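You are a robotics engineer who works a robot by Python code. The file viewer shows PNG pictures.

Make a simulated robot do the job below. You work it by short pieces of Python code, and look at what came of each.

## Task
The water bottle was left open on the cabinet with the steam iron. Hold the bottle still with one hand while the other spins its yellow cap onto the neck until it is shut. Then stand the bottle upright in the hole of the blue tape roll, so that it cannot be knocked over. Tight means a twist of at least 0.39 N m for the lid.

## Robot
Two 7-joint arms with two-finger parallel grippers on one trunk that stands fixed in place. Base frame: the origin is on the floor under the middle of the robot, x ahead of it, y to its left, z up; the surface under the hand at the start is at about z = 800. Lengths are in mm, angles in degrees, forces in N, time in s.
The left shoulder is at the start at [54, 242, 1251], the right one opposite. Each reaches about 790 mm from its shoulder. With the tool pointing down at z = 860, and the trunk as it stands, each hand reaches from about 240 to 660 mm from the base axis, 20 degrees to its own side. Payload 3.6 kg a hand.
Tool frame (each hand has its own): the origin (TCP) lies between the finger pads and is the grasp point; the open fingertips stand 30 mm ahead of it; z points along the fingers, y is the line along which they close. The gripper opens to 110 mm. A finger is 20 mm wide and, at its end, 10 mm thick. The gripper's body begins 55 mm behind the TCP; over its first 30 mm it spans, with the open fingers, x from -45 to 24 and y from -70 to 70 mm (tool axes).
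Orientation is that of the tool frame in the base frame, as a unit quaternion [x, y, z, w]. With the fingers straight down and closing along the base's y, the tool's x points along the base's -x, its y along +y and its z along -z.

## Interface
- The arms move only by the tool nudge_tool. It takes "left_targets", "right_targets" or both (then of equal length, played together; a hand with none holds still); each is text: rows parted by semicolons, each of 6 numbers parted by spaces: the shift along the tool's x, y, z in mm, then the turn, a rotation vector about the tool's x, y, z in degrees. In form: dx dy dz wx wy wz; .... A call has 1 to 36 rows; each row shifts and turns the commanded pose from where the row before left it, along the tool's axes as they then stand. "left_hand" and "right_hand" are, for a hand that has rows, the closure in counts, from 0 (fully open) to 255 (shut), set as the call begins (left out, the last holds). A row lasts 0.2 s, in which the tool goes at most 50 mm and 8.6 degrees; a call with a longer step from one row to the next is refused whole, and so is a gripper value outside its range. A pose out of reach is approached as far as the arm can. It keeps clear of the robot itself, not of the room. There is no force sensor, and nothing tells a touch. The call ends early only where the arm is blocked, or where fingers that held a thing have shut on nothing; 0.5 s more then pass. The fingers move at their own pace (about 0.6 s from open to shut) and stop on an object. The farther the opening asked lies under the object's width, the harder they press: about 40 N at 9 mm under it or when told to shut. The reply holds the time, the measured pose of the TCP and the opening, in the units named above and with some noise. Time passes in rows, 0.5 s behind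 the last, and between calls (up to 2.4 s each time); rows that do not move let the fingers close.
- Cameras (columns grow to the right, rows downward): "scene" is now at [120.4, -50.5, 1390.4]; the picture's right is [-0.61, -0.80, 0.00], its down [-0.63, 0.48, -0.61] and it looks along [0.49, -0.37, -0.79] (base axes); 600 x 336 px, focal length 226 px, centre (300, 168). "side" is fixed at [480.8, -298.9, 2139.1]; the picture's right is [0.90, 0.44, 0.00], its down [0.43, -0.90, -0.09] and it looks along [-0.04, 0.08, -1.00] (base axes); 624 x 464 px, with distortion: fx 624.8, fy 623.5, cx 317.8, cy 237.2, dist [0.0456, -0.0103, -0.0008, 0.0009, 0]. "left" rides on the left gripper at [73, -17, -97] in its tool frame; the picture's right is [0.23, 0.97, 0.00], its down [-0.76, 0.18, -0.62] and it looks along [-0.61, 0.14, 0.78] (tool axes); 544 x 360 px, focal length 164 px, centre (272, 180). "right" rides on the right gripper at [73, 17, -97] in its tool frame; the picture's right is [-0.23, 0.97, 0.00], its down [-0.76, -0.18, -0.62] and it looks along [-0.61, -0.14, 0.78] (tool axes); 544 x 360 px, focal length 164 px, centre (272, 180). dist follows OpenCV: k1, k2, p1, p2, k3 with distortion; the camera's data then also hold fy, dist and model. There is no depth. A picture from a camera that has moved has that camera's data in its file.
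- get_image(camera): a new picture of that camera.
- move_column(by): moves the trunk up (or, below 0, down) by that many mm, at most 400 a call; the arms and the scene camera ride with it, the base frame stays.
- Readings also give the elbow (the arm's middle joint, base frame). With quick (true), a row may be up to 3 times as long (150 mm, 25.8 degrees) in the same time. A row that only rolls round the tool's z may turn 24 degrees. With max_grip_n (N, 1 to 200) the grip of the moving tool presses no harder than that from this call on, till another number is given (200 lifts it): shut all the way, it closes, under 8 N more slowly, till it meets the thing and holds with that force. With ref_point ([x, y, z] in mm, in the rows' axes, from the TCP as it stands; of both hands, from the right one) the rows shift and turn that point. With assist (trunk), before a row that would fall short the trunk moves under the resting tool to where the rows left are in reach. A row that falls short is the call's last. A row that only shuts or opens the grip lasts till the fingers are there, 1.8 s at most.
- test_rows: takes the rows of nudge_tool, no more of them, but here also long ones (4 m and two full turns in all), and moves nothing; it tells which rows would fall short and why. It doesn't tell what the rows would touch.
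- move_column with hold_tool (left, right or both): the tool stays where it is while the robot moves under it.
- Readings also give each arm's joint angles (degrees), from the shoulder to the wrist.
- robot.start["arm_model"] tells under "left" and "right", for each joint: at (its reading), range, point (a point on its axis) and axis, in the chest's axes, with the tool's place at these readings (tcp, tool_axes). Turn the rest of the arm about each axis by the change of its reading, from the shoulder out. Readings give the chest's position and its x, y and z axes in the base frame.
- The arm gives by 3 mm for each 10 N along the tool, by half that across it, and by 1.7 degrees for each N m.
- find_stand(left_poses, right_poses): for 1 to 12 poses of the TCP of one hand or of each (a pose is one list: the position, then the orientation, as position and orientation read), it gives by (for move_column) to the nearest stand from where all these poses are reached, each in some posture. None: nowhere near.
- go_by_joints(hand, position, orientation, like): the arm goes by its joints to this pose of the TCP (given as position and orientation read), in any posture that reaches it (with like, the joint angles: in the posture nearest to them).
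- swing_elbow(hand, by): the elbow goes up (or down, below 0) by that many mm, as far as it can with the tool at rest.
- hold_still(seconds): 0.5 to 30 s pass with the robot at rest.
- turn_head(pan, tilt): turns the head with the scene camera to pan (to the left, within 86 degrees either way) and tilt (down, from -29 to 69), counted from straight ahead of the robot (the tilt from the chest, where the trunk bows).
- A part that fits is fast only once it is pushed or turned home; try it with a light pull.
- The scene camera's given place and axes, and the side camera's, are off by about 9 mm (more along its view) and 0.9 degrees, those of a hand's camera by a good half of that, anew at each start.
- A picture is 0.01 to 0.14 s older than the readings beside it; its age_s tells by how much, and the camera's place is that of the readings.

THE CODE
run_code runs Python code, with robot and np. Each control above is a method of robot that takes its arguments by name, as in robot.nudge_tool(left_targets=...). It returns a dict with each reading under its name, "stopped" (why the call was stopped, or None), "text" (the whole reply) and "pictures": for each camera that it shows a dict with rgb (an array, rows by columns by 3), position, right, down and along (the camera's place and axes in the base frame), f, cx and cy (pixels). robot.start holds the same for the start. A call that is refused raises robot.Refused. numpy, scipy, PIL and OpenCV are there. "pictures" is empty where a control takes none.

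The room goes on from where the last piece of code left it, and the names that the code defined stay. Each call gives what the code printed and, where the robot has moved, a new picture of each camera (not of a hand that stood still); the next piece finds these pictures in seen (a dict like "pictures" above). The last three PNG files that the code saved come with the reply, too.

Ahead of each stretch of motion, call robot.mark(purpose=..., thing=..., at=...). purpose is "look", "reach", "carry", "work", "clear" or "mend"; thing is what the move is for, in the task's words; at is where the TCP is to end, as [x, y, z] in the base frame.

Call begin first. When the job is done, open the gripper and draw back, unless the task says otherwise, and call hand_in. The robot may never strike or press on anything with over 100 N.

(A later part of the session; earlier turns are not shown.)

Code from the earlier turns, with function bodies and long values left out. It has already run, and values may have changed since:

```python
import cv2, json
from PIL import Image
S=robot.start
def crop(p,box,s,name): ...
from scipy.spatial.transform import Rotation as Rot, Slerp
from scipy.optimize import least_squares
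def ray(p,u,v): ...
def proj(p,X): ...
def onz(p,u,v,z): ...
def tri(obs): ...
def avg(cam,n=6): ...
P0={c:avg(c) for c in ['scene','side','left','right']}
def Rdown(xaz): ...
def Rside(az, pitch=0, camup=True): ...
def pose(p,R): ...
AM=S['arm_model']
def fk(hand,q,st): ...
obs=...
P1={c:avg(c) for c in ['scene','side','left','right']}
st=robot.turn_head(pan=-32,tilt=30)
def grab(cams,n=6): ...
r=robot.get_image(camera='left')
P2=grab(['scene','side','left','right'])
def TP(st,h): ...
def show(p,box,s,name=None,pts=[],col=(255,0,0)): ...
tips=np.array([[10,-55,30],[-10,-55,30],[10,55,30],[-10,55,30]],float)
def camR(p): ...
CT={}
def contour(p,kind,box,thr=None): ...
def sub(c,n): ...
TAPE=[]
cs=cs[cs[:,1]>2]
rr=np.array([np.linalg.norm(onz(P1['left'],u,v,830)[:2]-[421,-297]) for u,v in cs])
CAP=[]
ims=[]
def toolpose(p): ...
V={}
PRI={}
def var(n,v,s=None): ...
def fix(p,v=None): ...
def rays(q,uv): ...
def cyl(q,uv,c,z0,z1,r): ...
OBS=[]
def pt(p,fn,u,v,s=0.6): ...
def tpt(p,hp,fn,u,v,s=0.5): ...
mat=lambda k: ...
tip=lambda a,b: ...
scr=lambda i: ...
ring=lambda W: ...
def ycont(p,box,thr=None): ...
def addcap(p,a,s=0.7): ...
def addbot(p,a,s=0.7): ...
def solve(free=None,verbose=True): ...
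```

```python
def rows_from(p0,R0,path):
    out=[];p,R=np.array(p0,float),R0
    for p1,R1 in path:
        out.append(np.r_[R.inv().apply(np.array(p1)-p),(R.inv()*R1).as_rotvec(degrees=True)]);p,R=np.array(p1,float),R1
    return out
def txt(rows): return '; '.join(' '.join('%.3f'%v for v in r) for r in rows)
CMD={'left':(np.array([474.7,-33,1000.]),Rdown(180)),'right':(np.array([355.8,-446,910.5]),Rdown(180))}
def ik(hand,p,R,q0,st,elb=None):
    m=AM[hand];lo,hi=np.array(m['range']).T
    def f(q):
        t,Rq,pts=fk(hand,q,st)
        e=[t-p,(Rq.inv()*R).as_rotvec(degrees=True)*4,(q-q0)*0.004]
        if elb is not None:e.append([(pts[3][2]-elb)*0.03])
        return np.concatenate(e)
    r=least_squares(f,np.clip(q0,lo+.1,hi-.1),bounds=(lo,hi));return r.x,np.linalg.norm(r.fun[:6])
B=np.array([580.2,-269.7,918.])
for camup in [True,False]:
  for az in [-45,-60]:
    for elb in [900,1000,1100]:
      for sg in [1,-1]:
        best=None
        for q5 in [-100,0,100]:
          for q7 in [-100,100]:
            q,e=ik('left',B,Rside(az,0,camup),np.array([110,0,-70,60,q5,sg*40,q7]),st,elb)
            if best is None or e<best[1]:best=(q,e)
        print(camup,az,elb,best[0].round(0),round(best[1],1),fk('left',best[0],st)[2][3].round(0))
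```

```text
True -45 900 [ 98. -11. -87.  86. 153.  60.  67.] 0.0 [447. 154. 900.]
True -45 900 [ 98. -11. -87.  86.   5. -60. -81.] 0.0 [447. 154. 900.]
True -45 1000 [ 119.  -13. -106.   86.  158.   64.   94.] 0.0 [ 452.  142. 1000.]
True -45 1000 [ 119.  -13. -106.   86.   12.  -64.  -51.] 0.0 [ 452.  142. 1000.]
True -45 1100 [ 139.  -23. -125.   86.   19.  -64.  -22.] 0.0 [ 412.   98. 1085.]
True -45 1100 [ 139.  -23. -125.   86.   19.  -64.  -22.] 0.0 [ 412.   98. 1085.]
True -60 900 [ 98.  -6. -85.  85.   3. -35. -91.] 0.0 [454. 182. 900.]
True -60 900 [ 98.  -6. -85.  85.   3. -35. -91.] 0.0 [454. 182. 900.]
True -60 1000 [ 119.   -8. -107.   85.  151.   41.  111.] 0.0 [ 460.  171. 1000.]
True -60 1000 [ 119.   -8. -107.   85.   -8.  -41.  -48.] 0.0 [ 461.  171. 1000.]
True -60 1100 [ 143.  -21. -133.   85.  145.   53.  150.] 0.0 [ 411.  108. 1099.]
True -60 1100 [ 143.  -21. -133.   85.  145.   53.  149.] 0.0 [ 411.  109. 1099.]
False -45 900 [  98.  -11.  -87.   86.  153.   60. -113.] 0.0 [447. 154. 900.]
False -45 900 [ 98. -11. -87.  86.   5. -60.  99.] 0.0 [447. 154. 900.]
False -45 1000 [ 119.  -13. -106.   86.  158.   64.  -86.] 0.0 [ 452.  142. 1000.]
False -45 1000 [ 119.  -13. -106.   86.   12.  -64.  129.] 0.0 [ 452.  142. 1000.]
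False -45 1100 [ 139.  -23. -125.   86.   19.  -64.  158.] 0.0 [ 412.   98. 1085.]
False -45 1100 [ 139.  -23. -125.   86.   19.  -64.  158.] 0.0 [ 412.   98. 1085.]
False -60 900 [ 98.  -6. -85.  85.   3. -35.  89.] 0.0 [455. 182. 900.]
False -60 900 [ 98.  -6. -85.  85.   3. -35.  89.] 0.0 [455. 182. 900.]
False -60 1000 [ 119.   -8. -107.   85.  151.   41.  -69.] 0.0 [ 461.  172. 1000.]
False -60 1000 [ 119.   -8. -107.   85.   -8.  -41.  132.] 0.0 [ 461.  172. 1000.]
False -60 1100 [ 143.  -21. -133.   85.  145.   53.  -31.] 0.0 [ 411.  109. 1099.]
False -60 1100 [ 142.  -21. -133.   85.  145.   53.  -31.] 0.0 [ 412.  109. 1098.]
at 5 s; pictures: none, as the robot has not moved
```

```python
qL=np.array(st['left_joint angles']);qR=np.array(st['right_joint angles'])
RL=Rside(-55);zl=RL.apply([0,0,1])
pre=B-95*zl+[0,0,4]
qp,e=ik('left',pre,RL,np.array([119,-8,-107,85,-8,-41,-48.]),st,1020);print(pre,qp,e)
for s in np.linspace(0,1,11):
    t,R,pts=fk('left',qL+(qp-qL)*s,st);print(round(s,1),t.round(0),R.apply([0,0,1]),R.apply([1,0,0]),pts[5].round(0))
for X in [[515,-150],[535,-135],[560,-100]]:
    q,e=ik('left',np.r_[X,918],RL,qp,st,1020);print(X,'L',q.round(0),round(e,1))
    for elb in [1100,1150,1200]:
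      for z in [1045,1075]:
        q,e=ik('right',np.r_[X,z],Rdown(180),qR,st,elb);print('   R',z,q.round(0),round(e,1),fk('right',q,st)[2][3].round(0))
for az in [-55,-70,-85]:
    q,e=ik('left',np.r_[424,-287,918],Rside(az),qp,st,1020);print('tape',az,q.round(0),round(e,1),fk('left',q,st)[2][[3,5]].round(0).tolist())
q,e=ik('right',np.r_[658,-205,847],Rdown(180),qR,st,1120);print('cap',q.round(0),e)
print(robot.test_rows(left_targets=txt(rows_from(*CMD['left'],[(pre,RL),(B,RL)])))['text'])
```

```text
[ 525.71 -191.88  922.  ] [ 122.59    3.12 -108.45  111.85    4.84  -63.64  -47.6 ] 0.00029713075136726495
0.0 [ 473.  -32. 1001.] [ 0. -0. -1.] [-1. -0. -0.] [ 472.  -32. 1191.]
0.1 [512. -32. 974.] [ 0.19  0.02 -0.98] [-0.95  0.27 -0.18] [ 476.  -36. 1161.]
0.2 [548. -35. 955.] [ 0.37  0.02 -0.93] [-0.78  0.55 -0.3 ] [ 478.  -39. 1131.]
0.3 [578. -43. 941.] [ 0.53 -0.01 -0.85] [-0.51  0.79 -0.33] [ 477.  -41. 1102.]
0.4 [602. -55. 932.] [ 0.67 -0.07 -0.74] [-0.19  0.95 -0.26] [ 475.  -43. 1073.]
0.5 [616. -74. 928.] [ 0.77 -0.16 -0.62] [ 0.14  0.99 -0.08] [ 470.  -44. 1045.]
0.6 [620. -96. 926.] [ 0.83 -0.28 -0.48] [0.4  0.9  0.18] [ 463.  -44. 1018.]
0.7 [ 613. -122.  925.] [ 0.84 -0.41 -0.35] [0.54 0.7  0.47] [454. -43. 992.]
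0.8 [ 595. -148.  925.] [ 0.8  -0.56 -0.22] [0.51 0.44 0.74] [443. -41. 967.]
0.9 [ 565. -172.  924.] [ 0.71 -0.7  -0.1 ] [0.32 0.19 0.93] [431. -39. 944.]
1.0 [ 526. -192.  922.] [ 0.57 -0.82  0.  ] [-0.  0.  1.] [417. -36. 922.]
[515, -150] L [ 123.   10. -110.  121.    3.  -66.  -47.] 0.0
   R 1045 [ -25.  145.   80.   99.  164. -120.  104.] 21.6 [ 360. -395. 1156.]
   R 1075 [ -23.  146.   82.   97.  164. -121.  104.] 36.3 [ 354. -394. 1164.]
   R 1045 [ -25.  145.   80.   99.  164. -120.  104.] 21.6 [ 360. -395. 1157.]
   R 1075 [ -23.  146.   82.   97.  164. -121.  104.] 36.3 [ 354. -393. 1164.]
   R 1045 [ -24.  145.   80.   99.  164. -120.  104.] 21.6 [ 360. -395. 1157.]
   R 1075 [ -23.  146.   82.   97.  164. -121.  104.] 36.3 [ 354. -393. 1164.]
[535, -135] L [ 123.   14. -111.  119.   -1.  -61.  -47.] 0.0
   R 1045 [ -30.  147.   87.   94.  164. -125.  108.] 20.8 [ 379. -387. 1140.]
   R 1075 [ -28.  147.   87.   93.  164. -125.  106.] 34.7 [ 371. -387. 1151.]
   R 1045 [ -30.  147.   86.   94.  164. -125.  107.] 20.8 [ 379. -387. 1141.]
   R 1075 [ -28.  147.   87.   93.  164. -125.  106.] 34.7 [ 371. -387. 1151.]
   R 1045 [ -30.  147.   86.   94.  164. -125.  107.] 20.8 [ 379. -387. 1141.]
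   R 1075 [ -28.  147.   87.   93.  164. -125.  106.] 34.7 [ 371. -387. 1151.]
[560, -100] L [ 123.   21. -112.  119.   -7.  -54.  -46.] 0.0
   R 1045 [ -34.  147.   90.   93.  161. -122.  106.] 48.1 [ 388. -387. 1128.]
   R 1075 [ -31.  147.   90.   91.  164. -124.  106.] 56.1 [ 379. -387. 1140.]
   R 1045 [ -34.  147.   90.   93.  161. -122.  106.] 48.1 [ 388. -387. 1128.]
   R 1075 [ -31.  147.   90.   91.  164. -124.  106.] 56.1 [ 379. -387. 1140.]
   R 1045 [ -34.  147.   90.   93.  161. -122.  106.] 48.1 [ 388. -387. 1128.]
   R 1075 [ -31.  147.   90.   91.  164. -124.  106.] 56.1 [ 379. -387. 1140.]
tape -55 [ 123.  -20. -106.  106.   20.  -82.  -44.] 0.0 [[437.0, 110.0, 1020.0], [315.0, -131.0, 918.0]]
tape -70 [ 123.  -13. -107.  106.    1.  -58.  -46.] 0.0 [[451.0, 146.0, 1020.0], [359.0, -108.0, 918.0]]
tape -85 [ 123.   -9. -108.  101.  -27.  -35.  -34.] 0.0 [[457.0, 169.0, 1020.0], [407.0, -98.0, 918.0]]
cap [ -58.  147.   86.   77.  135. -113.   82.] 1.7902882729913838
every row is in reach
at 5 s; pictures: scene, side
```

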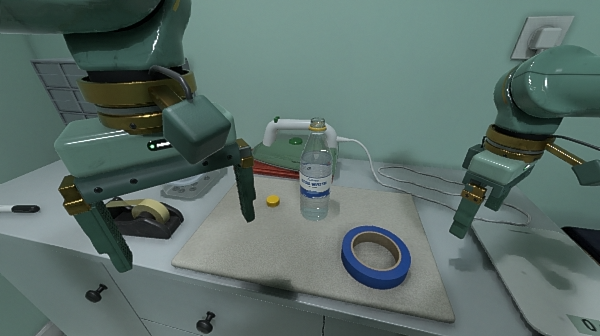

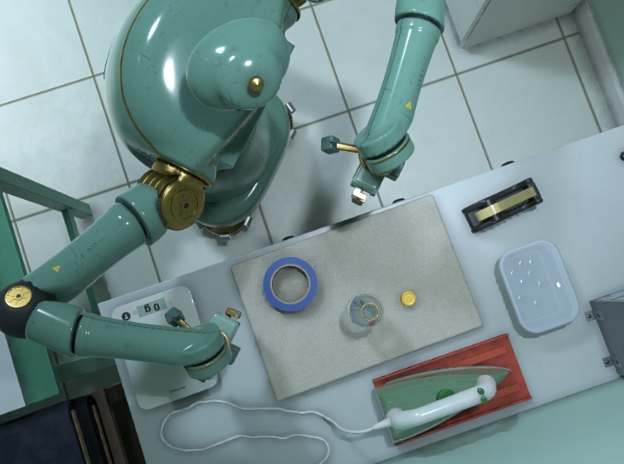

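```python
seed=np.array([140,30,-90,80,150,-110,100.])
for X in [[500,-170],[515,-150],[535,-135],[560,-100],[580,-270]]:
    print(X)
    for elb in [1080,1150,1200]:
      for z in [1045,1075]:
        q,e=ik('right',np.r_[X,z],Rdown(180),seed,st,elb);print('   R',z,q.round(0),round(e,1),fk('right',q,st)[2][3].round(0))
for elb in [1000,1050,1100,1150]:
    q,e=ik('right',np.r_[658,-205,847],Rdown(180),seed,st,elb);print('cap',q.round(0),e,fk('right',q,st)[2][3].round(0))
path=[([500,-330,930],Rdown(270)),([658,-205,900],Rdown(350)),([658,-205,847],Rdown(350)),([640,-205,1000],Rdown(360)),([580,-180,1080],Rdown(30)),([515,-150,1075],Rdown(70)),([515,-150,1045],Rdown(70))]
print(robot.test_rows(right_targets=txt(rows_from(*CMD['right'],path)))['text'])
```

```text
[500, -170]
   R 1045 [ 160.   39. -103.  103.  164. -117.  102.] 24.7 [ 340. -414. 1161.]
   R 1075 [ 161.   38. -102.  101.  164. -118.  102.] 39.9 [ 334. -412. 1168.]
   R 1045 [ 160.   39. -104.  103.  164. -117.  102.] 24.7 [ 339. -414. 1162.]
   R 1075 [ 161.   38. -102.  101.  164. -118.  102.] 39.9 [ 334. -412. 1168.]
   R 1045 [ 160.   39. -104.  103.  164. -117.  102.] 24.7 [ 339. -414. 1162.]
   R 1075 [ 162.   38. -102.  101.  164. -118.  102.] 39.9 [ 334. -412. 1169.]
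[515, -150]
   R 1045 [ 155.   35.  -99.   99.  164. -120.  104.] 21.6 [ 360. -395. 1156.]
   R 1075 [ 157.   34.  -98.   97.  164. -121.  104.] 36.4 [ 355. -394. 1164.]
   R 1045 [ 155.   35. -100.   99.  164. -120.  104.] 21.6 [ 360. -395. 1157.]
   R 1075 [ 157.   34.  -98.   97.  164. -121.  104.] 36.4 [ 354. -394. 1164.]
   R 1045 [ 156.   35. -100.   99.  164. -120.  104.] 21.6 [ 360. -395. 1157.]
   R 1075 [ 157.   34.  -98.   97.  164. -121.  104.] 36.4 [ 354. -393. 1164.]
[535, -135]
   R 1045 [ 151.   31.  -96.   92.  164. -123.  106.] 18.3 [ 379. -376. 1150.]
   R 1075 [ 153.   30.  -95.   90.  164. -125.  106.] 32.5 [ 373. -374. 1158.]
   R 1045 [ 152.   31.  -97.   92.  164. -123.  106.] 18.3 [ 379. -376. 1150.]
   R 1075 [ 153.   30.  -95.   90.  164. -125.  106.] 32.5 [ 373. -374. 1158.]
   R 1045 [ 152.   31.  -97.   92.  164. -123.  106.] 18.3 [ 378. -376. 1150.]
   R 1075 [ 153.   30.  -95.   90.  164. -124.  106.] 32.5 [ 373. -374. 1158.]
[560, -100]
   R 1045 [ 146.   23.  -91.   82.  164. -130.  109.] 13.9 [ 406. -336. 1138.]
   R 1075 [ 148.   23.  -90.   80.  164. -131.  109.] 27.3 [ 401. -334. 1148.]
   R 1045 [ 146.   23.  -91.   82.  164. -129.  109.] 13.9 [ 406. -336. 1139.]
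   R 1075 [ 148.   23.  -90.   80.  164. -131.  109.] 27.3 [ 401. -334. 1148.]
   R 1045 [ 146.   23.  -91.   82.  164. -129.  109.] 13.9 [ 406. -336. 1139.]
   R 1075 [ 148.   23.  -90.   80.  164. -131.  109.] 27.3 [ 401. -334. 1148.]
[580, -270]
   R 1045 [ 156.   42. -108.   83.  164. -129.   86.] 14.3 [ 346. -428. 1139.]
   R 1075 [ 158.   41. -107.   81.  164. -130.   86.] 27.7 [ 342. -424. 1149.]
   R 1045 [ 156.   42. -108.   83.  164. -129.   86.] 14.3 [ 346. -428. 1140.]
   R 1075 [ 158.   41. -108.   81.  164. -130.   86.] 27.7 [ 342. -424. 1149.]
   R 1045 [ 156.   42. -109.   83.  164. -129.   86.] 14.3 [ 346. -428. 1140.]
   R 1075 [ 158.   41. -108.   81.  164. -130.   86.] 27.7 [ 342. -424. 1149.]
cap [ 117.   33.  -86.   77.  133. -120.   85.] 9.864256518965615e-05 [ 434. -384. 1000.]
cap [ 130.   31. -107.   77.  139. -104.   75.] 0.0002357195288737328 [ 427. -379. 1050.]
cap [ 141.   26. -128.   77.  148.  -89.   64.] 0.0004914463282514074 [ 420. -357. 1099.]
cap [ 150.   17. -147.   77.  161.  -77.   50.] 0.00886329451429273 [ 412. -319. 1138.]
right hand would fall short: row 2, 3, 4, 5, 6, 7 (row 2: joint 2 at its end (1 is at the shoulder); short by 11.0 mm and 4.0 degrees; another posture of the arm reaches the last pose; with assist the robot looks for a place from which the rows are in reach)
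at 5 s; pictures: scene, side
```

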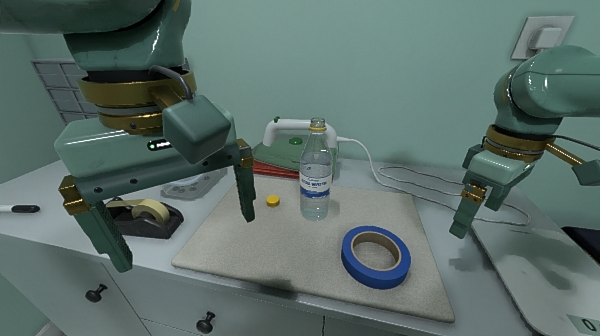

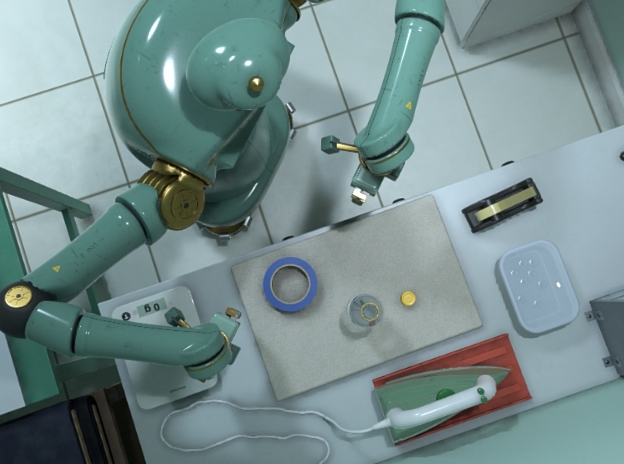

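```python
seed2=np.array([135,30,-115,77,-105,100,-110.])
qc,e=ik('right',np.r_[658,-205,915],Rdown(115),seed2,st,1110);print(qc,e)
for s in np.linspace(0,1,11):
    t,R,pts=fk('right',qR+(qc-qR)*s,st);print(round(s,1),t.round(0),R.apply([0,0,1]),R.apply([1,0,0]),pts[5].round(0),pts[3].round(0))
for X in [[515,-150],[535,-135]]:
    for elb in [1150,1200]:
      for z in [1045,1085]:
        q,e=ik('right',np.r_[X,z],Rdown(170),seed2,st,elb);print('   R',z,q.round(0),round(e,1),fk('right',q,st)[2][3].round(0))
def prof(n,a=0.25):
    t=(np.arange(n)+.5)/n;v=np.minimum(1,np.minimum(t,1-t)/a);s=np.cumsum(v);return s/s[-1]
def bez(ps,s):
    ps=[np.array(p,float) for p in ps]
    while len(ps)>1: ps=[a+(b-a)*s for a,b in zip(ps,ps[1:])]
    return ps[0]
def mk(h,ctrl,R1,n,a=0.25,start=None):
    p0,R0=start or CMD[h];w=(R0.inv()*R1).as_rotvec()
    ss=np.linspace(0,1,200);pp=np.array([bez([p0]+ctrl,s) for s in ss]);L=np.r_[0,np.cumsum(np.linalg.norm(np.diff(pp,axis=0),axis=1))]
    out=[]
    for s in prof(n,a):
        u=np.interp(s*L[-1],L,ss) if L[-1]>1e-6 else s
        out.append((bez([p0]+ctrl,u),R0*Rot.from_rotvec(w*s)))
    return out
def go(left=None,right=None,test=False,**kw):
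    global st
    a={}
    if left and right:
        n=max(len(left),len(right));left=left+[left[-1]]*(n-len(left));right=right+[right[-1]]*(n-len(right))
    for h,pa in [('left',left),('right',right)]:
        if pa: a[h+'_targets']=txt(rows_from(*CMD[h],pa))
    if test: print(robot.test_rows(**a)['text']);return
    st=robot.nudge_tool(**a,**kw)
    for h,pa in [('left',left),('right',right)]:
        if pa: CMD[h]=(np.array(pa[-1][0],float),pa[-1][1])
    print(st['text']);print('stopped',st['stopped']);err()
def err():
    for h in CMD:
        t,R=TP(st,h);print(h,'err',t-CMD[h][0],(R*CMD[h][1].inv()).as_rotvec(degrees=True))
pa=mk('left',[[500,-120,945],pre],RL,21,0.2)
q=qL.copy()
for p,R in pa[::2]:
    q,e=ik('left',p,R,q,st);print(p.round(0),R.apply([0,0,1]),(p+R.apply([95,-20,-110])).round(0),q.round(0),round(e,1))
print(np.max([np.linalg.norm(r[3:]) for r in rows_from(*CMD['left'],pa)]))
go(left=pa,test=True)
```

```text
[ 143.12   26.89 -118.96   72.11  -92.8   104.14 -110.44] 0.00011739405525593703
0.0 [ 355. -446.  912.] [-0.   -0.01 -1.  ] [-1.  0.  0.] [ 355. -445. 1102.] [  73. -508. 1118.]
0.1 [ 446. -479.  900.] [ 0.38 -0.01 -0.92] [-0.92 -0.13 -0.38] [ 373. -478. 1076.] [  89. -533. 1068.]
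0.2 [ 536. -499.  911.] [ 0.7  -0.02 -0.72] [-0.67 -0.36 -0.65] [ 403. -495. 1047.] [ 119. -548. 1024.]
0.3 [ 615. -491.  940.] [ 0.91  0.02 -0.42] [-0.31 -0.65 -0.7 ] [ 443. -494. 1020.] [ 161. -554.  990.]
0.4 [ 674. -445.  980.] [ 0.98  0.16 -0.11] [ 0.09 -0.88 -0.47] [ 488. -476. 1001.] [ 210. -550.  970.]
0.5 [ 704. -362. 1014.] [0.9  0.43 0.11] [ 0.43 -0.9   0.  ] [ 534. -443.  992.] [ 261. -536.  964.]
0.6 [ 702. -261. 1021.] [0.67 0.73 0.13] [ 0.57 -0.62  0.54] [ 576. -400.  996.] [ 311. -514.  973.]
0.7 [ 679. -175.  993.] [ 0.36  0.93 -0.09] [ 0.45 -0.09  0.89] [ 610. -351. 1010.] [ 354. -484.  995.]
0.8 [ 654. -135.  942.] [ 0.1   0.87 -0.48] [0.13 0.47 0.87] [ 636. -300. 1034.] [ 387. -447. 1027.]
0.9 [ 648. -152.  903.] [-0.02  0.52 -0.85] [-0.22  0.83  0.51] [ 652. -251. 1066.] [ 407. -405. 1067.]
1.0 [ 658. -205.  915.] [ 0. -0. -1.] [-0.42  0.91 -0.  ] [ 658. -205. 1105.] [ 413. -359. 1110.]
   R 1045 [ 152.   33.  -95.   94. -103.  131. -154.] 0.0 [ 371. -387. 1150.]
   R 1085 [ 151.   30.  -87.   87. -116.  147. -165.] 0.0 [ 379. -374. 1151.]
   R 1045 [ 167.   29. -116.   94.  -82.  114. -153.] 0.0 [ 332. -371. 1200.]
   R 1085 [ 166.   28. -110.   87.  -89.  126. -160.] 0.0 [ 336. -365. 1200.]
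   R 1045 [ 151.   29.  -95.   88. -104.  131. -156.] 0.0 [ 384. -367. 1150.]
   R 1085 [ 149.   26.  -87.   81. -118.  147. -168.] 0.0 [ 390. -353. 1151.]
   R 1045 [ 165.   25. -117.   88.  -82.  114. -155.] 0.0 [ 345. -351. 1200.]
   R 1085 [ 164.   24. -111.   81.  -90.  126. -162.] 0.0 [ 349. -344. 1200.]
[475. -34. 999.] [-0.01 -0.01 -1.  ] [ 381.  -54. 1110.] [ 150.    6.  -95.   88.  164. -110.  117.] 0.0
[478. -43. 994.] [-0.05 -0.11 -0.99] [ 391.  -60. 1111.] [ 148.    8.  -94.   88.  162. -105.  119.] 0.0
[482. -59. 984.] [-0.1  -0.3  -0.95] [ 410.  -69. 1111.] [144.  11. -93.  90. 157. -92. 122.] 0.0
[488. -78. 973.] [-0.12 -0.5  -0.86] [ 429.  -75. 1108.] [139.  15. -92.  95. 150. -76. 127.] 0.0
[494. -96. 963.] [-0.09 -0.67 -0.73] [ 447.  -77. 1101.] [135.  18. -93. 100. 141. -58. 132.] 0.0
[ 500. -115.  953.] [-0.01 -0.81 -0.58] [ 461.  -78. 1090.] [134.  20. -97. 106. 129. -36. 140.] 0.0
[ 506. -134.  944.] [ 0.11 -0.9  -0.42] [ 472.  -77. 1075.] [ 144.   16. -115.  110.  127.   -2.  141.] 0.0
[ 512. -154.  936.] [ 0.26 -0.93 -0.26] [ 478.  -79. 1057.] [ 149.    8. -124.  114.  138.   27.  131.] 0.0
[ 519. -173.  928.] [ 0.42 -0.9  -0.11] [ 480.  -83. 1037.] [ 145.    1. -125.  114.  145.   50.  125.] 0.0
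[ 524. -187.  924.] [ 0.54 -0.84 -0.03] [ 480.  -88. 1022.] [ 142.   -4. -124.  113.  147.   65.  122.] 0.0
[ 526. -192.  922.] [ 0.57 -0.82 -0.  ] [ 479.  -90. 1017.] [ 140.   -6. -123.  112.  148.   69.  121.] 0.0
8.440832232507534
every row is in reach
at 5 s; pictures: scene, side
```

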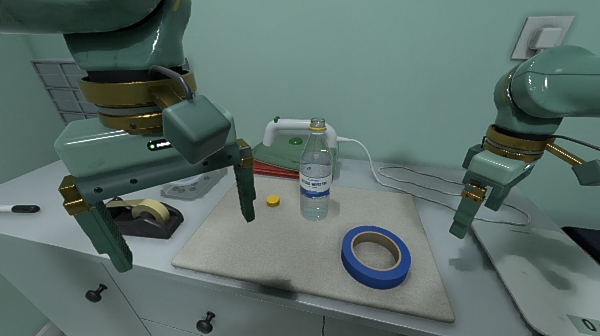

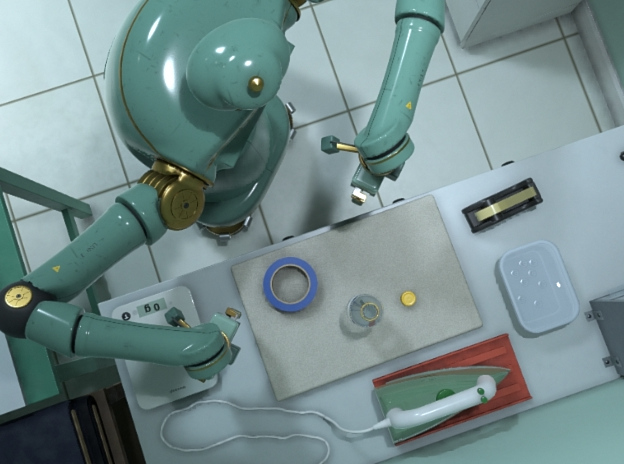

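```python
for via in [[500,-330,910],[520,-440,900],[480,-520,900],[430,-560,880],[560,-380,885]]:
    pth=[(via,Rdown(150)),([658,-205,885],Rdown(115)),([658,-205,847],Rdown(115))]
    print(via,robot.test_rows(right_targets=txt(rows_from(*CMD['right'],pth)))['text'])
def stand(by): # from start height; quadratic guess
    f=-by/270;a=np.radians(5.45+f*17.2)
    return {'chest position':[34+104*f,0.2,1253.3+by],'chest axes':[[np.cos(a),0,-np.sin(a)],[0,1,0],[np.sin(a),0,np.cos(a)]]}
for by in [-170,-130,-90]:
    s2=stand(by)
    for z in [1045,1080]:
      for de in [50,120]:
        q,e=ik('right',np.r_[515,-150,z],Rdown(180),seed,s2,1250+by+de);print(by,'   R',z,q.round(0),round(e,1),fk('right',q,s2)[2][3].round(0))
    for X,az in [([515,-150,918],-55),([424,-287,918],-70)]:
        q,e=ik('left',np.array(X),Rside(az),np.array([120,-6,-105,112,148,69,101.]),s2,1250+by-30);print(by,'   L',q.round(0),round(e,1),fk('left',q,s2)[2][3].round(0))
```

```text
[500, -330, 910] right hand would fall short: row 2, 3 (row 2: joint 2 at its end (1 is at the shoulder); short by 7.0 mm and 1.0 degrees; another posture of the arm reaches the last pose; with assist the robot looks for a place from which the rows are in reach)
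[520, -440, 900] right hand would fall short: row 2, 3 (row 2: joint 2 at its end (1 is at the shoulder); short by 9.0 mm and 1.0 degrees; another posture of the arm reaches the last pose; with assist the robot looks for a place from which the rows are in reach)
[480, -520, 900] right hand would fall short: row 2, 3 (row 2: joint 2 at its end (1 is at the shoulder); short by 10.0 mm and 1.0 degrees; another posture of the arm reaches the last pose; with assist the robot looks for a place from which the rows are in reach)
[430, -560, 880] every row is in reach
[560, -380, 885] right hand would fall short: row 2, 3 (row 2: joint 2 at its end (1 is at the shoulder); short by 9.0 mm and 2.0 degrees; another posture of the arm reaches the last pose; with assist the robot looks for a place from which the rows are in reach)
-170    R 1045 [ 115.   33.  -73.   98.  157. -142.  124.] 0.0 [ 389. -389. 1131.]
-170    R 1045 [ 134.   34.  -98.   98.  152. -116.  102.] 0.0 [ 363. -394. 1200.]
-170    R 1080 [ 121.   32.  -74.   95.  164. -147.  126.] 0.1 [ 387. -383. 1155.]
-170    R 1080 [ 132.   33.  -91.   95.  159. -127.  109.] 0.0 [ 366. -388. 1200.]
-170    L [ 104.    8. -118.  107.  130.   61.  108.] 0.0 [ 430.  262. 1050.]
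-170    L [ 103.  -14. -118.   93.  132.   54.  115.] 0.0 [ 414.  143. 1050.]
-130    R 1045 [ 114.   34.  -82.   98.  146. -128.  111.] 0.0 [ 372. -393. 1170.]
-130    R 1045 [ 131.   33. -106.   98.  146. -105.   94.] 0.0 [ 352. -389. 1240.]
-130    R 1080 [ 113.   32.  -75.   95.  154. -141.  120.] 0.0 [ 377. -384. 1171.]
-130    R 1080 [ 131.   33.  -99.   95.  151. -115.   99.] 0.0 [ 352. -388. 1240.]
-130    L [ 102.    4. -127.   99.  122.   64.  119.] 0.0 [ 415.  238. 1090.]
-130    L [ 101.  -18. -127.   86.  125.   57.  127.] 0.0 [ 391.  122. 1090.]
-90    R 1045 [ 112.   34.  -91.   97.  138. -115.  101.] 0.0 [ 358. -392. 1210.]
-90    R 1045 [ 129.   31. -114.   97.  141.  -94.   87.] 0.0 [ 343. -378. 1280.]
-90    R 1080 [ 111.   33.  -84.   94.  144. -126.  107.] 0.0 [ 360. -387. 1210.]
-90    R 1080 [ 128.   32. -108.   94.  145. -104.   91.] 0.0 [ 341. -381. 1280.]
-90    L [ 100.   -4. -137.   90.  118.   69.  130.] 0.0 [ 397.  203. 1130.]
-90    L [  97.  -23. -136.   77.  119.   60.  137.] 0.0 [ 365.  102. 1117.]
at 5 s; pictures: scene, side
```

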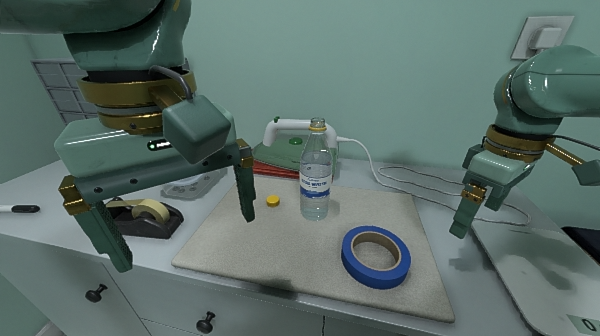

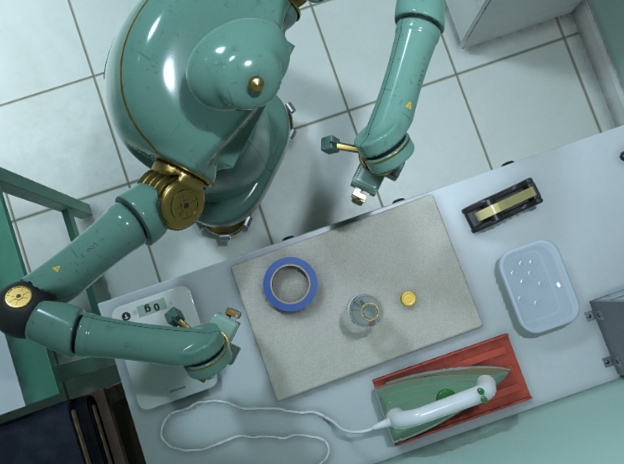

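```python
B=np.array([580.2,-269.7,922.])
robot.mark(purpose='reach',thing='water bottle',at=B.tolist())
go(left=pa,left_hand=0)
P3=grab(['scene','side','left'])
def circ(c,z,r,n=24):
    a=np.linspace(0,2*np.pi,n,endpoint=False);return np.c_[c[0]+r*np.cos(a),c[1]+r*np.sin(a),np.full(n,z)]
def model():
    b=V['bot'];c=V['cap'];zm=V['zm'][0];t=V['tape']
    return np.r_[circ(b,zm,b[4]),circ(b,922,b[4]),circ(b,b[2],16),circ(b,b[3],13),circ(c,zm+c[2],c[3]),circ(t,t[2],t[3])]
show(P3['left'],(0,0,544,260),3,'a.png',proj(fix(P3['left']),model()))
```

```text
t: 10.2
left_position: [524.4, -190.3, 922.3]
left_orientation: [0.628, -0.327, 0.626, 0.327]
left_opening: 109.9
left_joint angles: [143.6, -7.5, -125.9, 112.5, 147.3, 70.8, 125.2]
left_elbow: [428.1, 179.1, 1120.0]
right_position: [355.6, -445.9, 911.1]
right_orientation: [-0.001, 1.0, -0.002, -0.001]
right_opening: 110.2
right_joint angles: [61.3, 123.8, -30.4, 129.1, 149.4, -101.3, 49.2]
right_elbow: [71.0, -506.5, 1112.7]
left joints allow a turn about the tool's z of: [320.0, -140.0]
trunk travel left (down, up): [-96.0, 667.0]
chest position: [137.0, 0.0, 983.5]
chest axes: [[0.924, 0.0001, -0.3824], [0.0, 1.0, 0.0003], [0.3824, -0.0003, 0.924]]
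head pan, tilt: [-32.0, 29.9]
stopped None
left err [-1.31  1.58  0.3 ] [ 0.07  0.14 -0.09]
right err [-0.2  0.1  0.6] [-0.23  0.11  0.11]
at 10 s; pictures: scene, left, side, a.png
```

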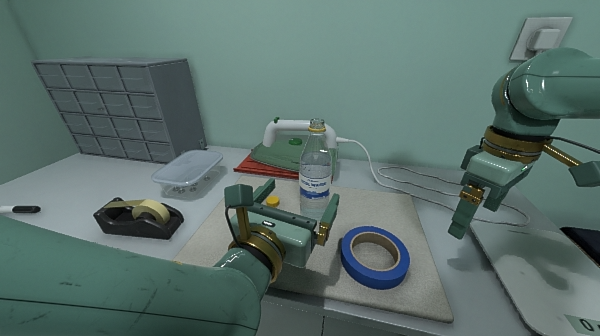

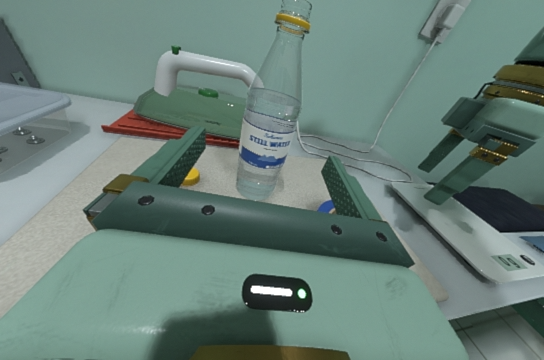

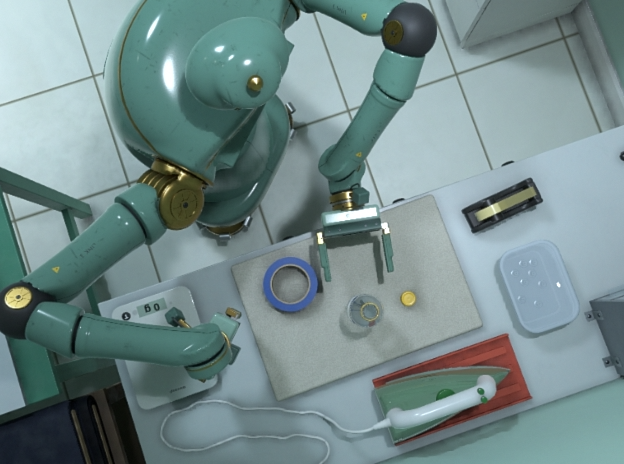

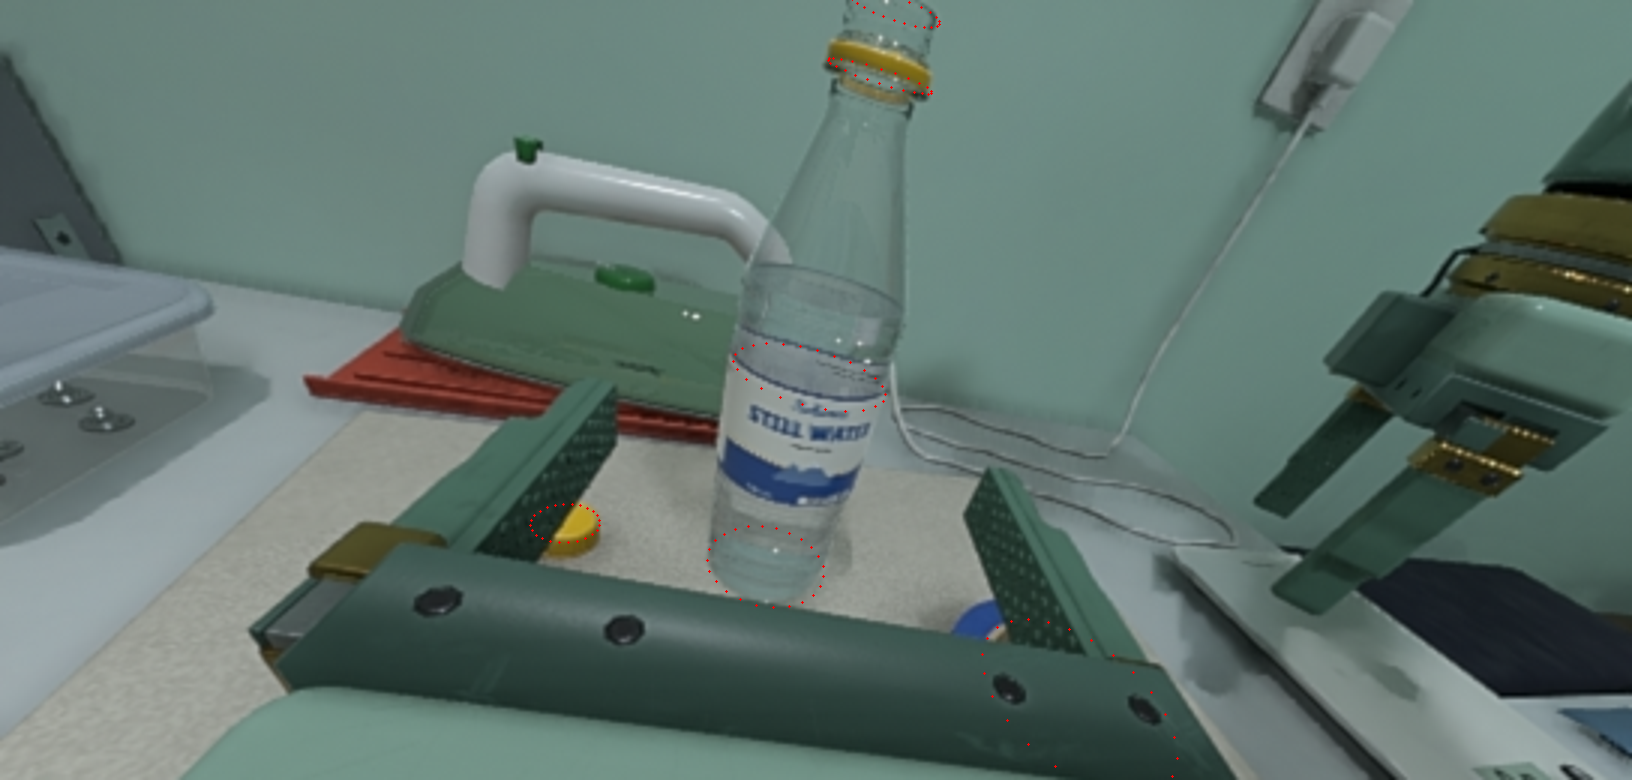

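```python
go(left=mk('left',[B],RL,6,0.4))
P4=grab(['left'],3)
go(left=[CMD['left']],left_hand=255,max_grip_n=22)
P5=grab(['scene','side','left'])
Image.fromarray(np.vstack([show(p['left'],(70,0,470,230),3,None,proj(fix(p['left']),model())) for p in (P4,P5)])).save('a.png')
show(P5['scene'],(255,105,385,235),8,'b.png',proj(fix(P5['scene']),model()))
```

```text
t: 11.9
left_position: [577.7, -269.9, 922.3]
left_orientation: [0.628, -0.327, 0.626, 0.326]
left_opening: 109.9
left_joint angles: [129.0, -12.9, -116.3, 87.0, 154.0, 51.5, 118.1]
left_elbow: [444.3, 144.5, 1047.6]
right_position: [355.4, -445.9, 911.3]
right_orientation: [0.0, 1.0, -0.004, -0.001]
right_opening: 110.2
right_joint angles: [61.4, 123.9, -30.3, 129.1, 149.5, -101.4, 49.2]
right_elbow: [71.0, -506.5, 1112.7]
left joints allow a turn about the tool's z of: [310.0, -110.0]
trunk travel left (down, up): [-96.0, 667.0]
chest position: [138.6, -0.9, 982.6]
chest axes: [[0.9237, 0.0001, -0.3832], [0.0, 1.0, 0.0003], [0.3832, -0.0002, 0.9237]]
head pan, tilt: [-32.0, 29.9]
stopped None
left err [-2.5 -0.2  0.3] [ 0.15  0.11 -0.02]
right err [-0.4  0.1  0.8] [-0.46  0.11  0.  ]
t: 14.2
left_position: [578.3, -268.6, 921.4]
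left_orientation: [0.628, -0.327, 0.626, 0.326]
left_opening: 60.9
left_joint angles: [128.8, -12.8, -116.1, 86.9, 153.8, 51.6, 117.8]
left_elbow: [446.0, 145.9, 1047.5]
right_position: [355.7, -445.7, 911.2]
right_orientation: [-0.001, 1.0, -0.003, -0.001]
right_opening: 110.2
right_joint angles: [61.4, 123.9, -30.4, 129.1, 149.5, -101.4, 49.2]
right_elbow: [76.1, -506.0, 1119.0]
left joints allow a turn about the tool's z of: [310.0, -110.0]
trunk travel left (down, up): [-96.0, 667.0]
chest position: [138.9, -0.8, 982.5]
chest axes: [[0.9235, 0.0002, -0.3835], [-0.0001, 1.0, 0.0001], [0.3835, 0.0, 0.9235]]
head pan, tilt: [-32.0, 29.9]
stopped None
left err [-1.9  1.1 -0.6] [ 0.15  0.11 -0.02]
right err [-0.1  0.3  0.7] [-0.34  0.11  0.11]
at 14 s; pictures: scene, left, side, a.png, b.png
```

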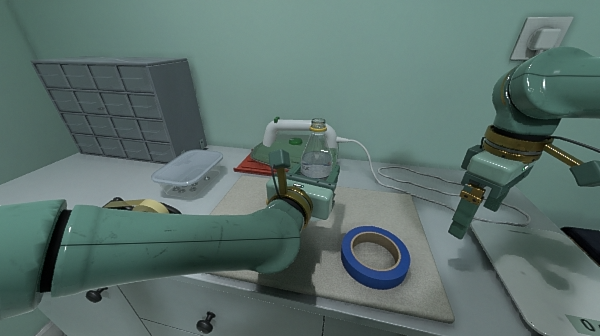

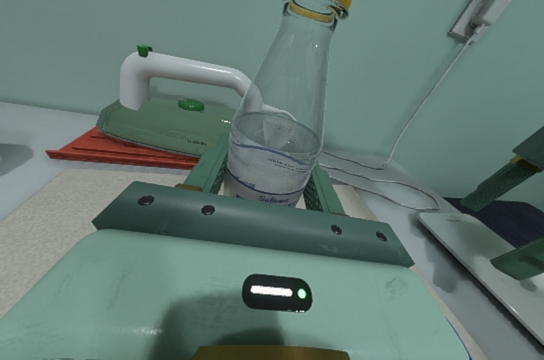

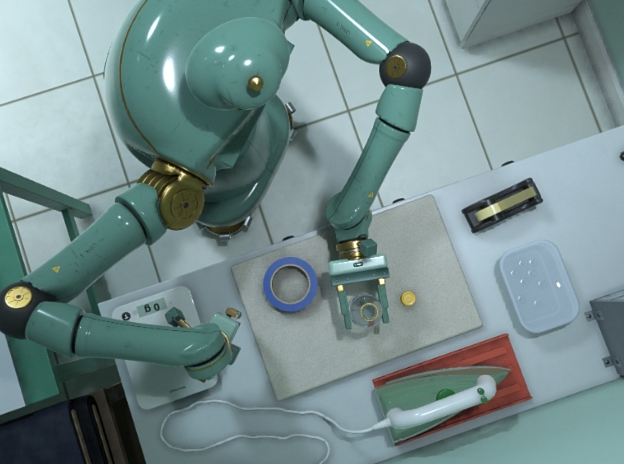

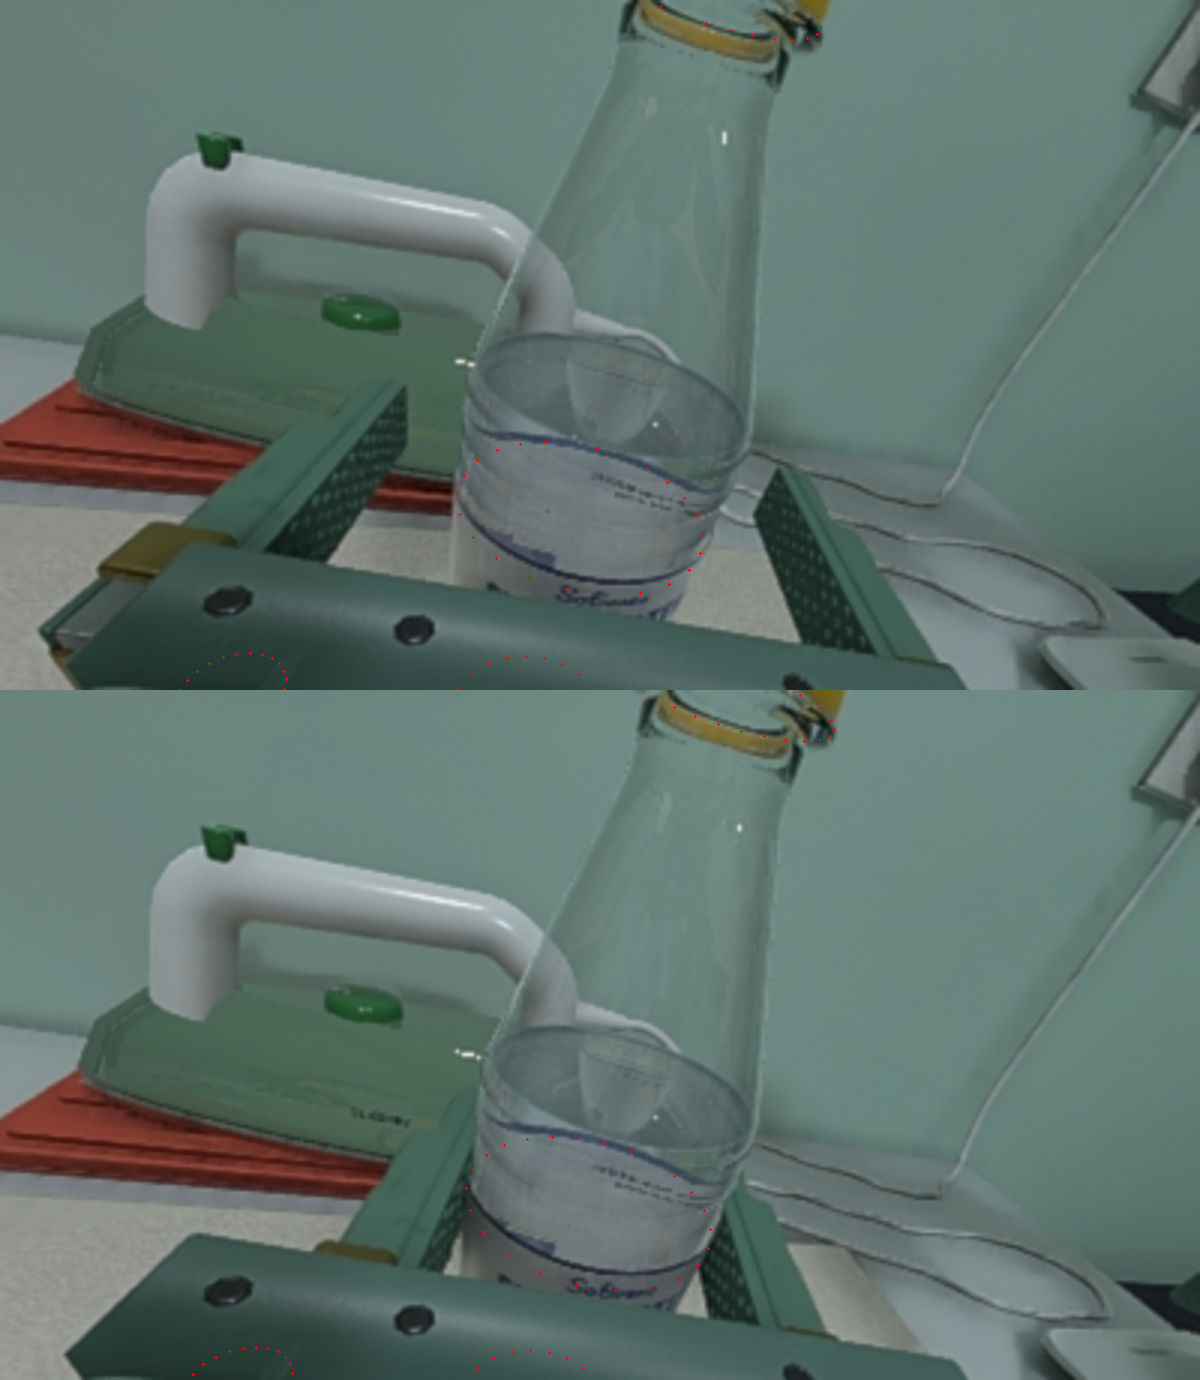

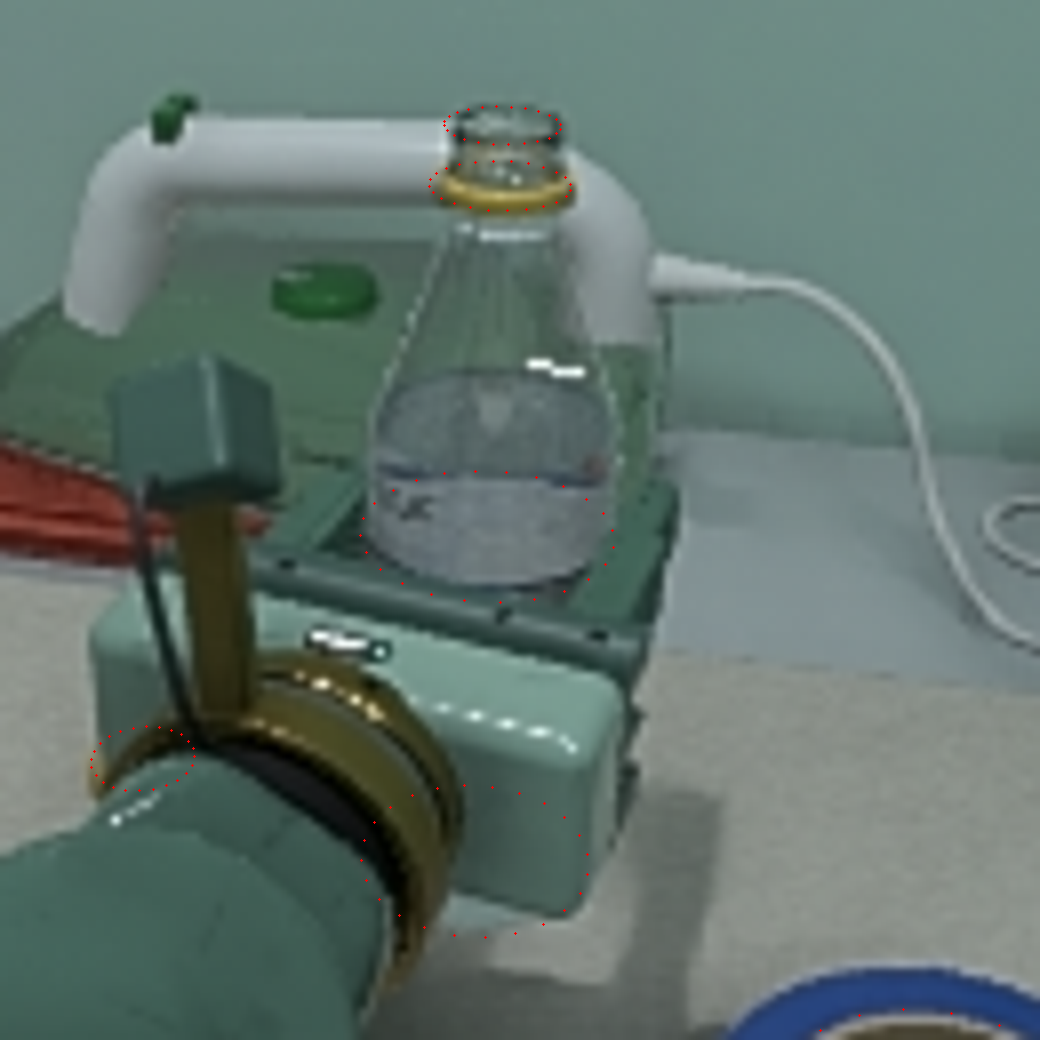

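```python
t,Rm=toolpose(P5['left']);print(t,(Rot.from_matrix(Rm)*RL.inv()).as_rotvec(degrees=True))
CMD['left']=(CMD['left'][0]+[-1.6,0.8,0],RL);G0=CMD['left'][0].copy()
SITE=np.array([522.,-143,922])
robot.mark(purpose='carry',thing='water bottle',at=(SITE+[0,0,14]).tolist())
pa=mk('left',[G0+[0,0,18],G0+[-10,20,16],SITE+[0,0,14]],RL,10,0.4)
go(left=pa)
for via in [[500,-330,905],[480,-400,900],[470,-450,895]]:
    pth=[(via,Rdown(260)),([658,-205,885],Rdown(340)),([658,-205,847],Rdown(340))]
    print(via,robot.test_rows(right_targets=txt(rows_from(*CMD['right'],pth)))['text'])
```

```text
[ 579.14 -268.    922.43] [-0.06  0.08  0.04]
t: 16.6
left_position: [522.6, -142.1, 936.0]
left_orientation: [0.629, -0.327, 0.626, 0.326]
left_opening: 60.7
left_joint angles: [137.8, 6.9, -119.5, 121.5, 146.7, 67.6, 113.1]
left_elbow: [445.4, 253.8, 1095.2]
right_position: [355.8, -445.8, 911.1]
right_orientation: [-0.001, 1.0, -0.003, -0.001]
right_opening: 110.2
right_joint angles: [61.6, 124.1, -30.2, 129.0, 149.8, -101.5, 49.1]
right_elbow: [73.9, -508.5, 1118.4]
left joints allow a turn about the tool's z of: [330.0, -120.0]
trunk travel left (down, up): [-96.0, 667.0]
chest position: [139.6, -2.0, 982.5]
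chest axes: [[0.9228, 0.0001, -0.3852], [0.0, 1.0, 0.0003], [0.3852, -0.0002, 0.9228]]
head pan, tilt: [-32.0, 29.9]
stopped None
left err [0.6 0.9 0. ] [0.18 0.18 0.02]
right err [0.  0.2 0.6] [-0.34  0.11  0.11]
[500, -330, 905] every row is in reach
[480, -400, 900] every row is in reach
[470, -450, 895] every row is in reach
at 17 s; pictures: scene, left, side
```

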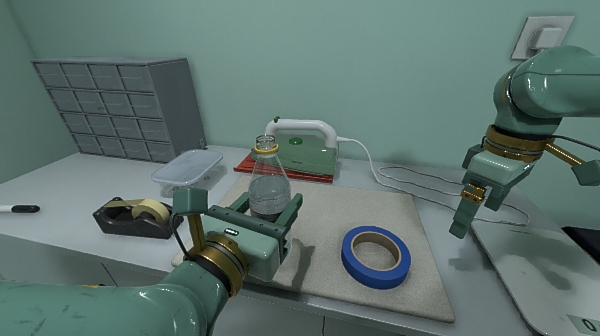

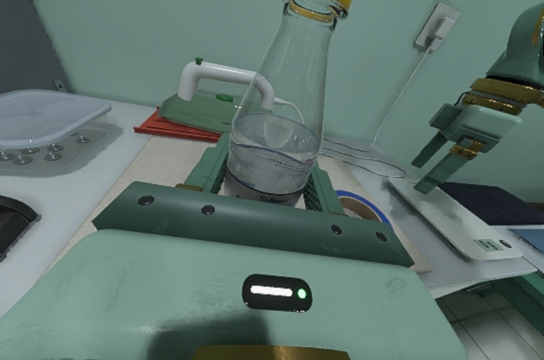

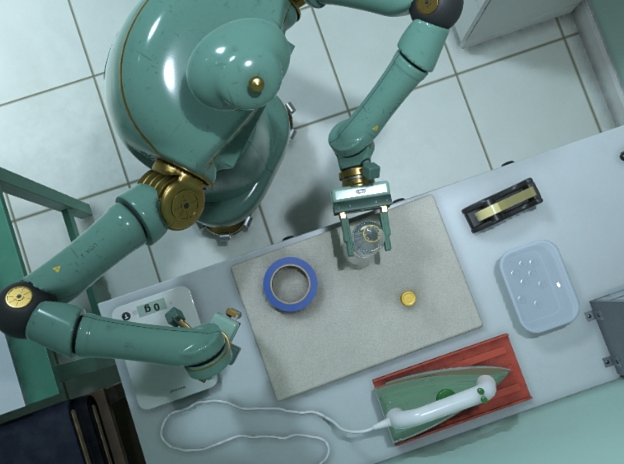

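```python
RC=Rdown(340)
pr=mk('right',[[500,-345,915],[640,-225,915],[658,-205.5,885]],RC,14,0.35)
print(np.array(rows_from(*CMD['right'],pr)))
go(right=pr+[([658,-205,847],RC)],test=True)
go(right=pr+[([658,-205,847],RC),([700,-180,850],RC)],test=True)
ha=np.array([690,-425,935.]);hb=np.array([835,-305,935.])
print(onz(fix(P0['side']),396,418,930),onz(fix(P0['side']),487,386,930))
for p,R in pr: print(p.round(0),(p+R.apply([110,25,-100])).round(0))
```

```text
[[ -3.58   2.52  -0.11   0.     0.    -1.79]
 [-10.96   7.24  -0.32   0.     0.    -5.38]
 [-19.26  10.43  -0.49   0.     0.    -8.97]
 [-28.82  10.47  -0.57   0.     0.   -12.56]
 [-39.04   5.51  -0.5    0.     0.   -16.14]
 [-42.57  -5.56  -0.16   0.     0.   -17.58]
 [-39.11 -17.71   0.38   0.     0.   -17.58]
 [-32.24 -28.33   1.14   0.     0.   -17.58]
 [-22.58 -36.44   2.27   0.     0.   -17.58]
 [-10.11 -37.92   3.74   0.     0.   -16.14]
 [  0.21 -30.25   5.     0.     0.   -12.56]
 [  4.34 -20.57   6.06   0.     0.    -8.97]
 [  3.81 -10.94   6.12   0.     0.    -5.38]
 [  1.22  -2.99   2.95   0.     0.    -1.79]]
every row is in reach
every row is in reach
[ 716.77 -424.09  930.  ] [ 844.62 -295.18  930.  ]
[ 359. -443.  911.] [ 249. -422. 1011.]
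[ 370. -436.  911.] [ 258. -425. 1011.]
[ 388. -423.  911.] [ 275. -430. 1011.]
[ 413. -405.  912.] [ 304. -436. 1012.]
[ 444. -382.  912.] [ 349. -441. 1012.]
[ 478. -355.  913.] [ 405. -441. 1013.]
[ 512. -329.  912.] [ 468. -433. 1012.]
[ 546. -302.  911.] [ 535. -414. 1011.]
[ 579. -275.  909.] [ 603. -385. 1009.]
[ 609. -250.  905.] [ 663. -349. 1005.]
[ 632. -230.  900.] [ 706. -315. 1000.]
[ 647. -216.  894.] [ 734. -288.  994.]
[ 656. -208.  888.] [ 749. -272.  988.]
[ 658. -206.  885.] [ 753. -267.  985.]
at 17 s; pictures: scene, side
```

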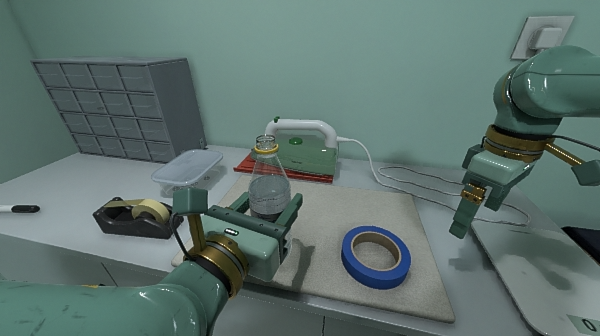

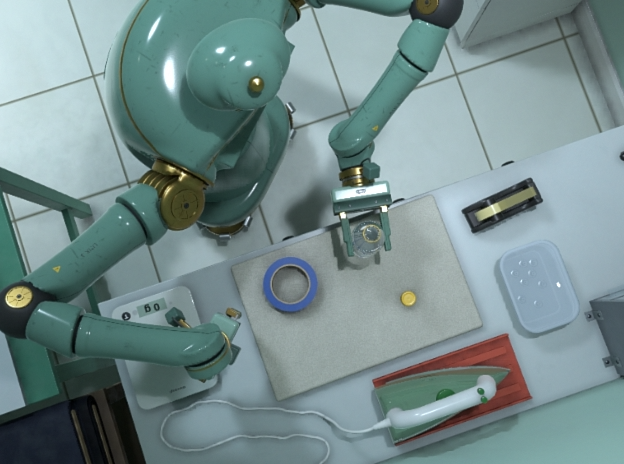

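```python
robot.mark(purpose='reach',thing='yellow cap',at=[658,-205.5,847])
try:
    go(right=pr,right_hand=120)
except robot.Refused as e:
    print('refused',e)
    pr=mk('right',[[500,-345,915],[640,-225,915],[658,-205.5,885]],RC,23,0.17)
    go(right=pr+[([658,-205,847],RC),([700,-180,850],RC)],test=True)
P6=grab(['scene','side','right'])
show(P6['right'],(150,80,400,240),6,'a.png',proj(fix(P6['right']),np.r_[circ(V['cap'],V['zm'][0]+V['cap'][2],15),circ(V['cap'],V['zm'][0],15)]))
```

```text
refused row 3 steps farther than a row can; nothing moved
every row is in reach
at 17 s; pictures: scene, side, a.png
```

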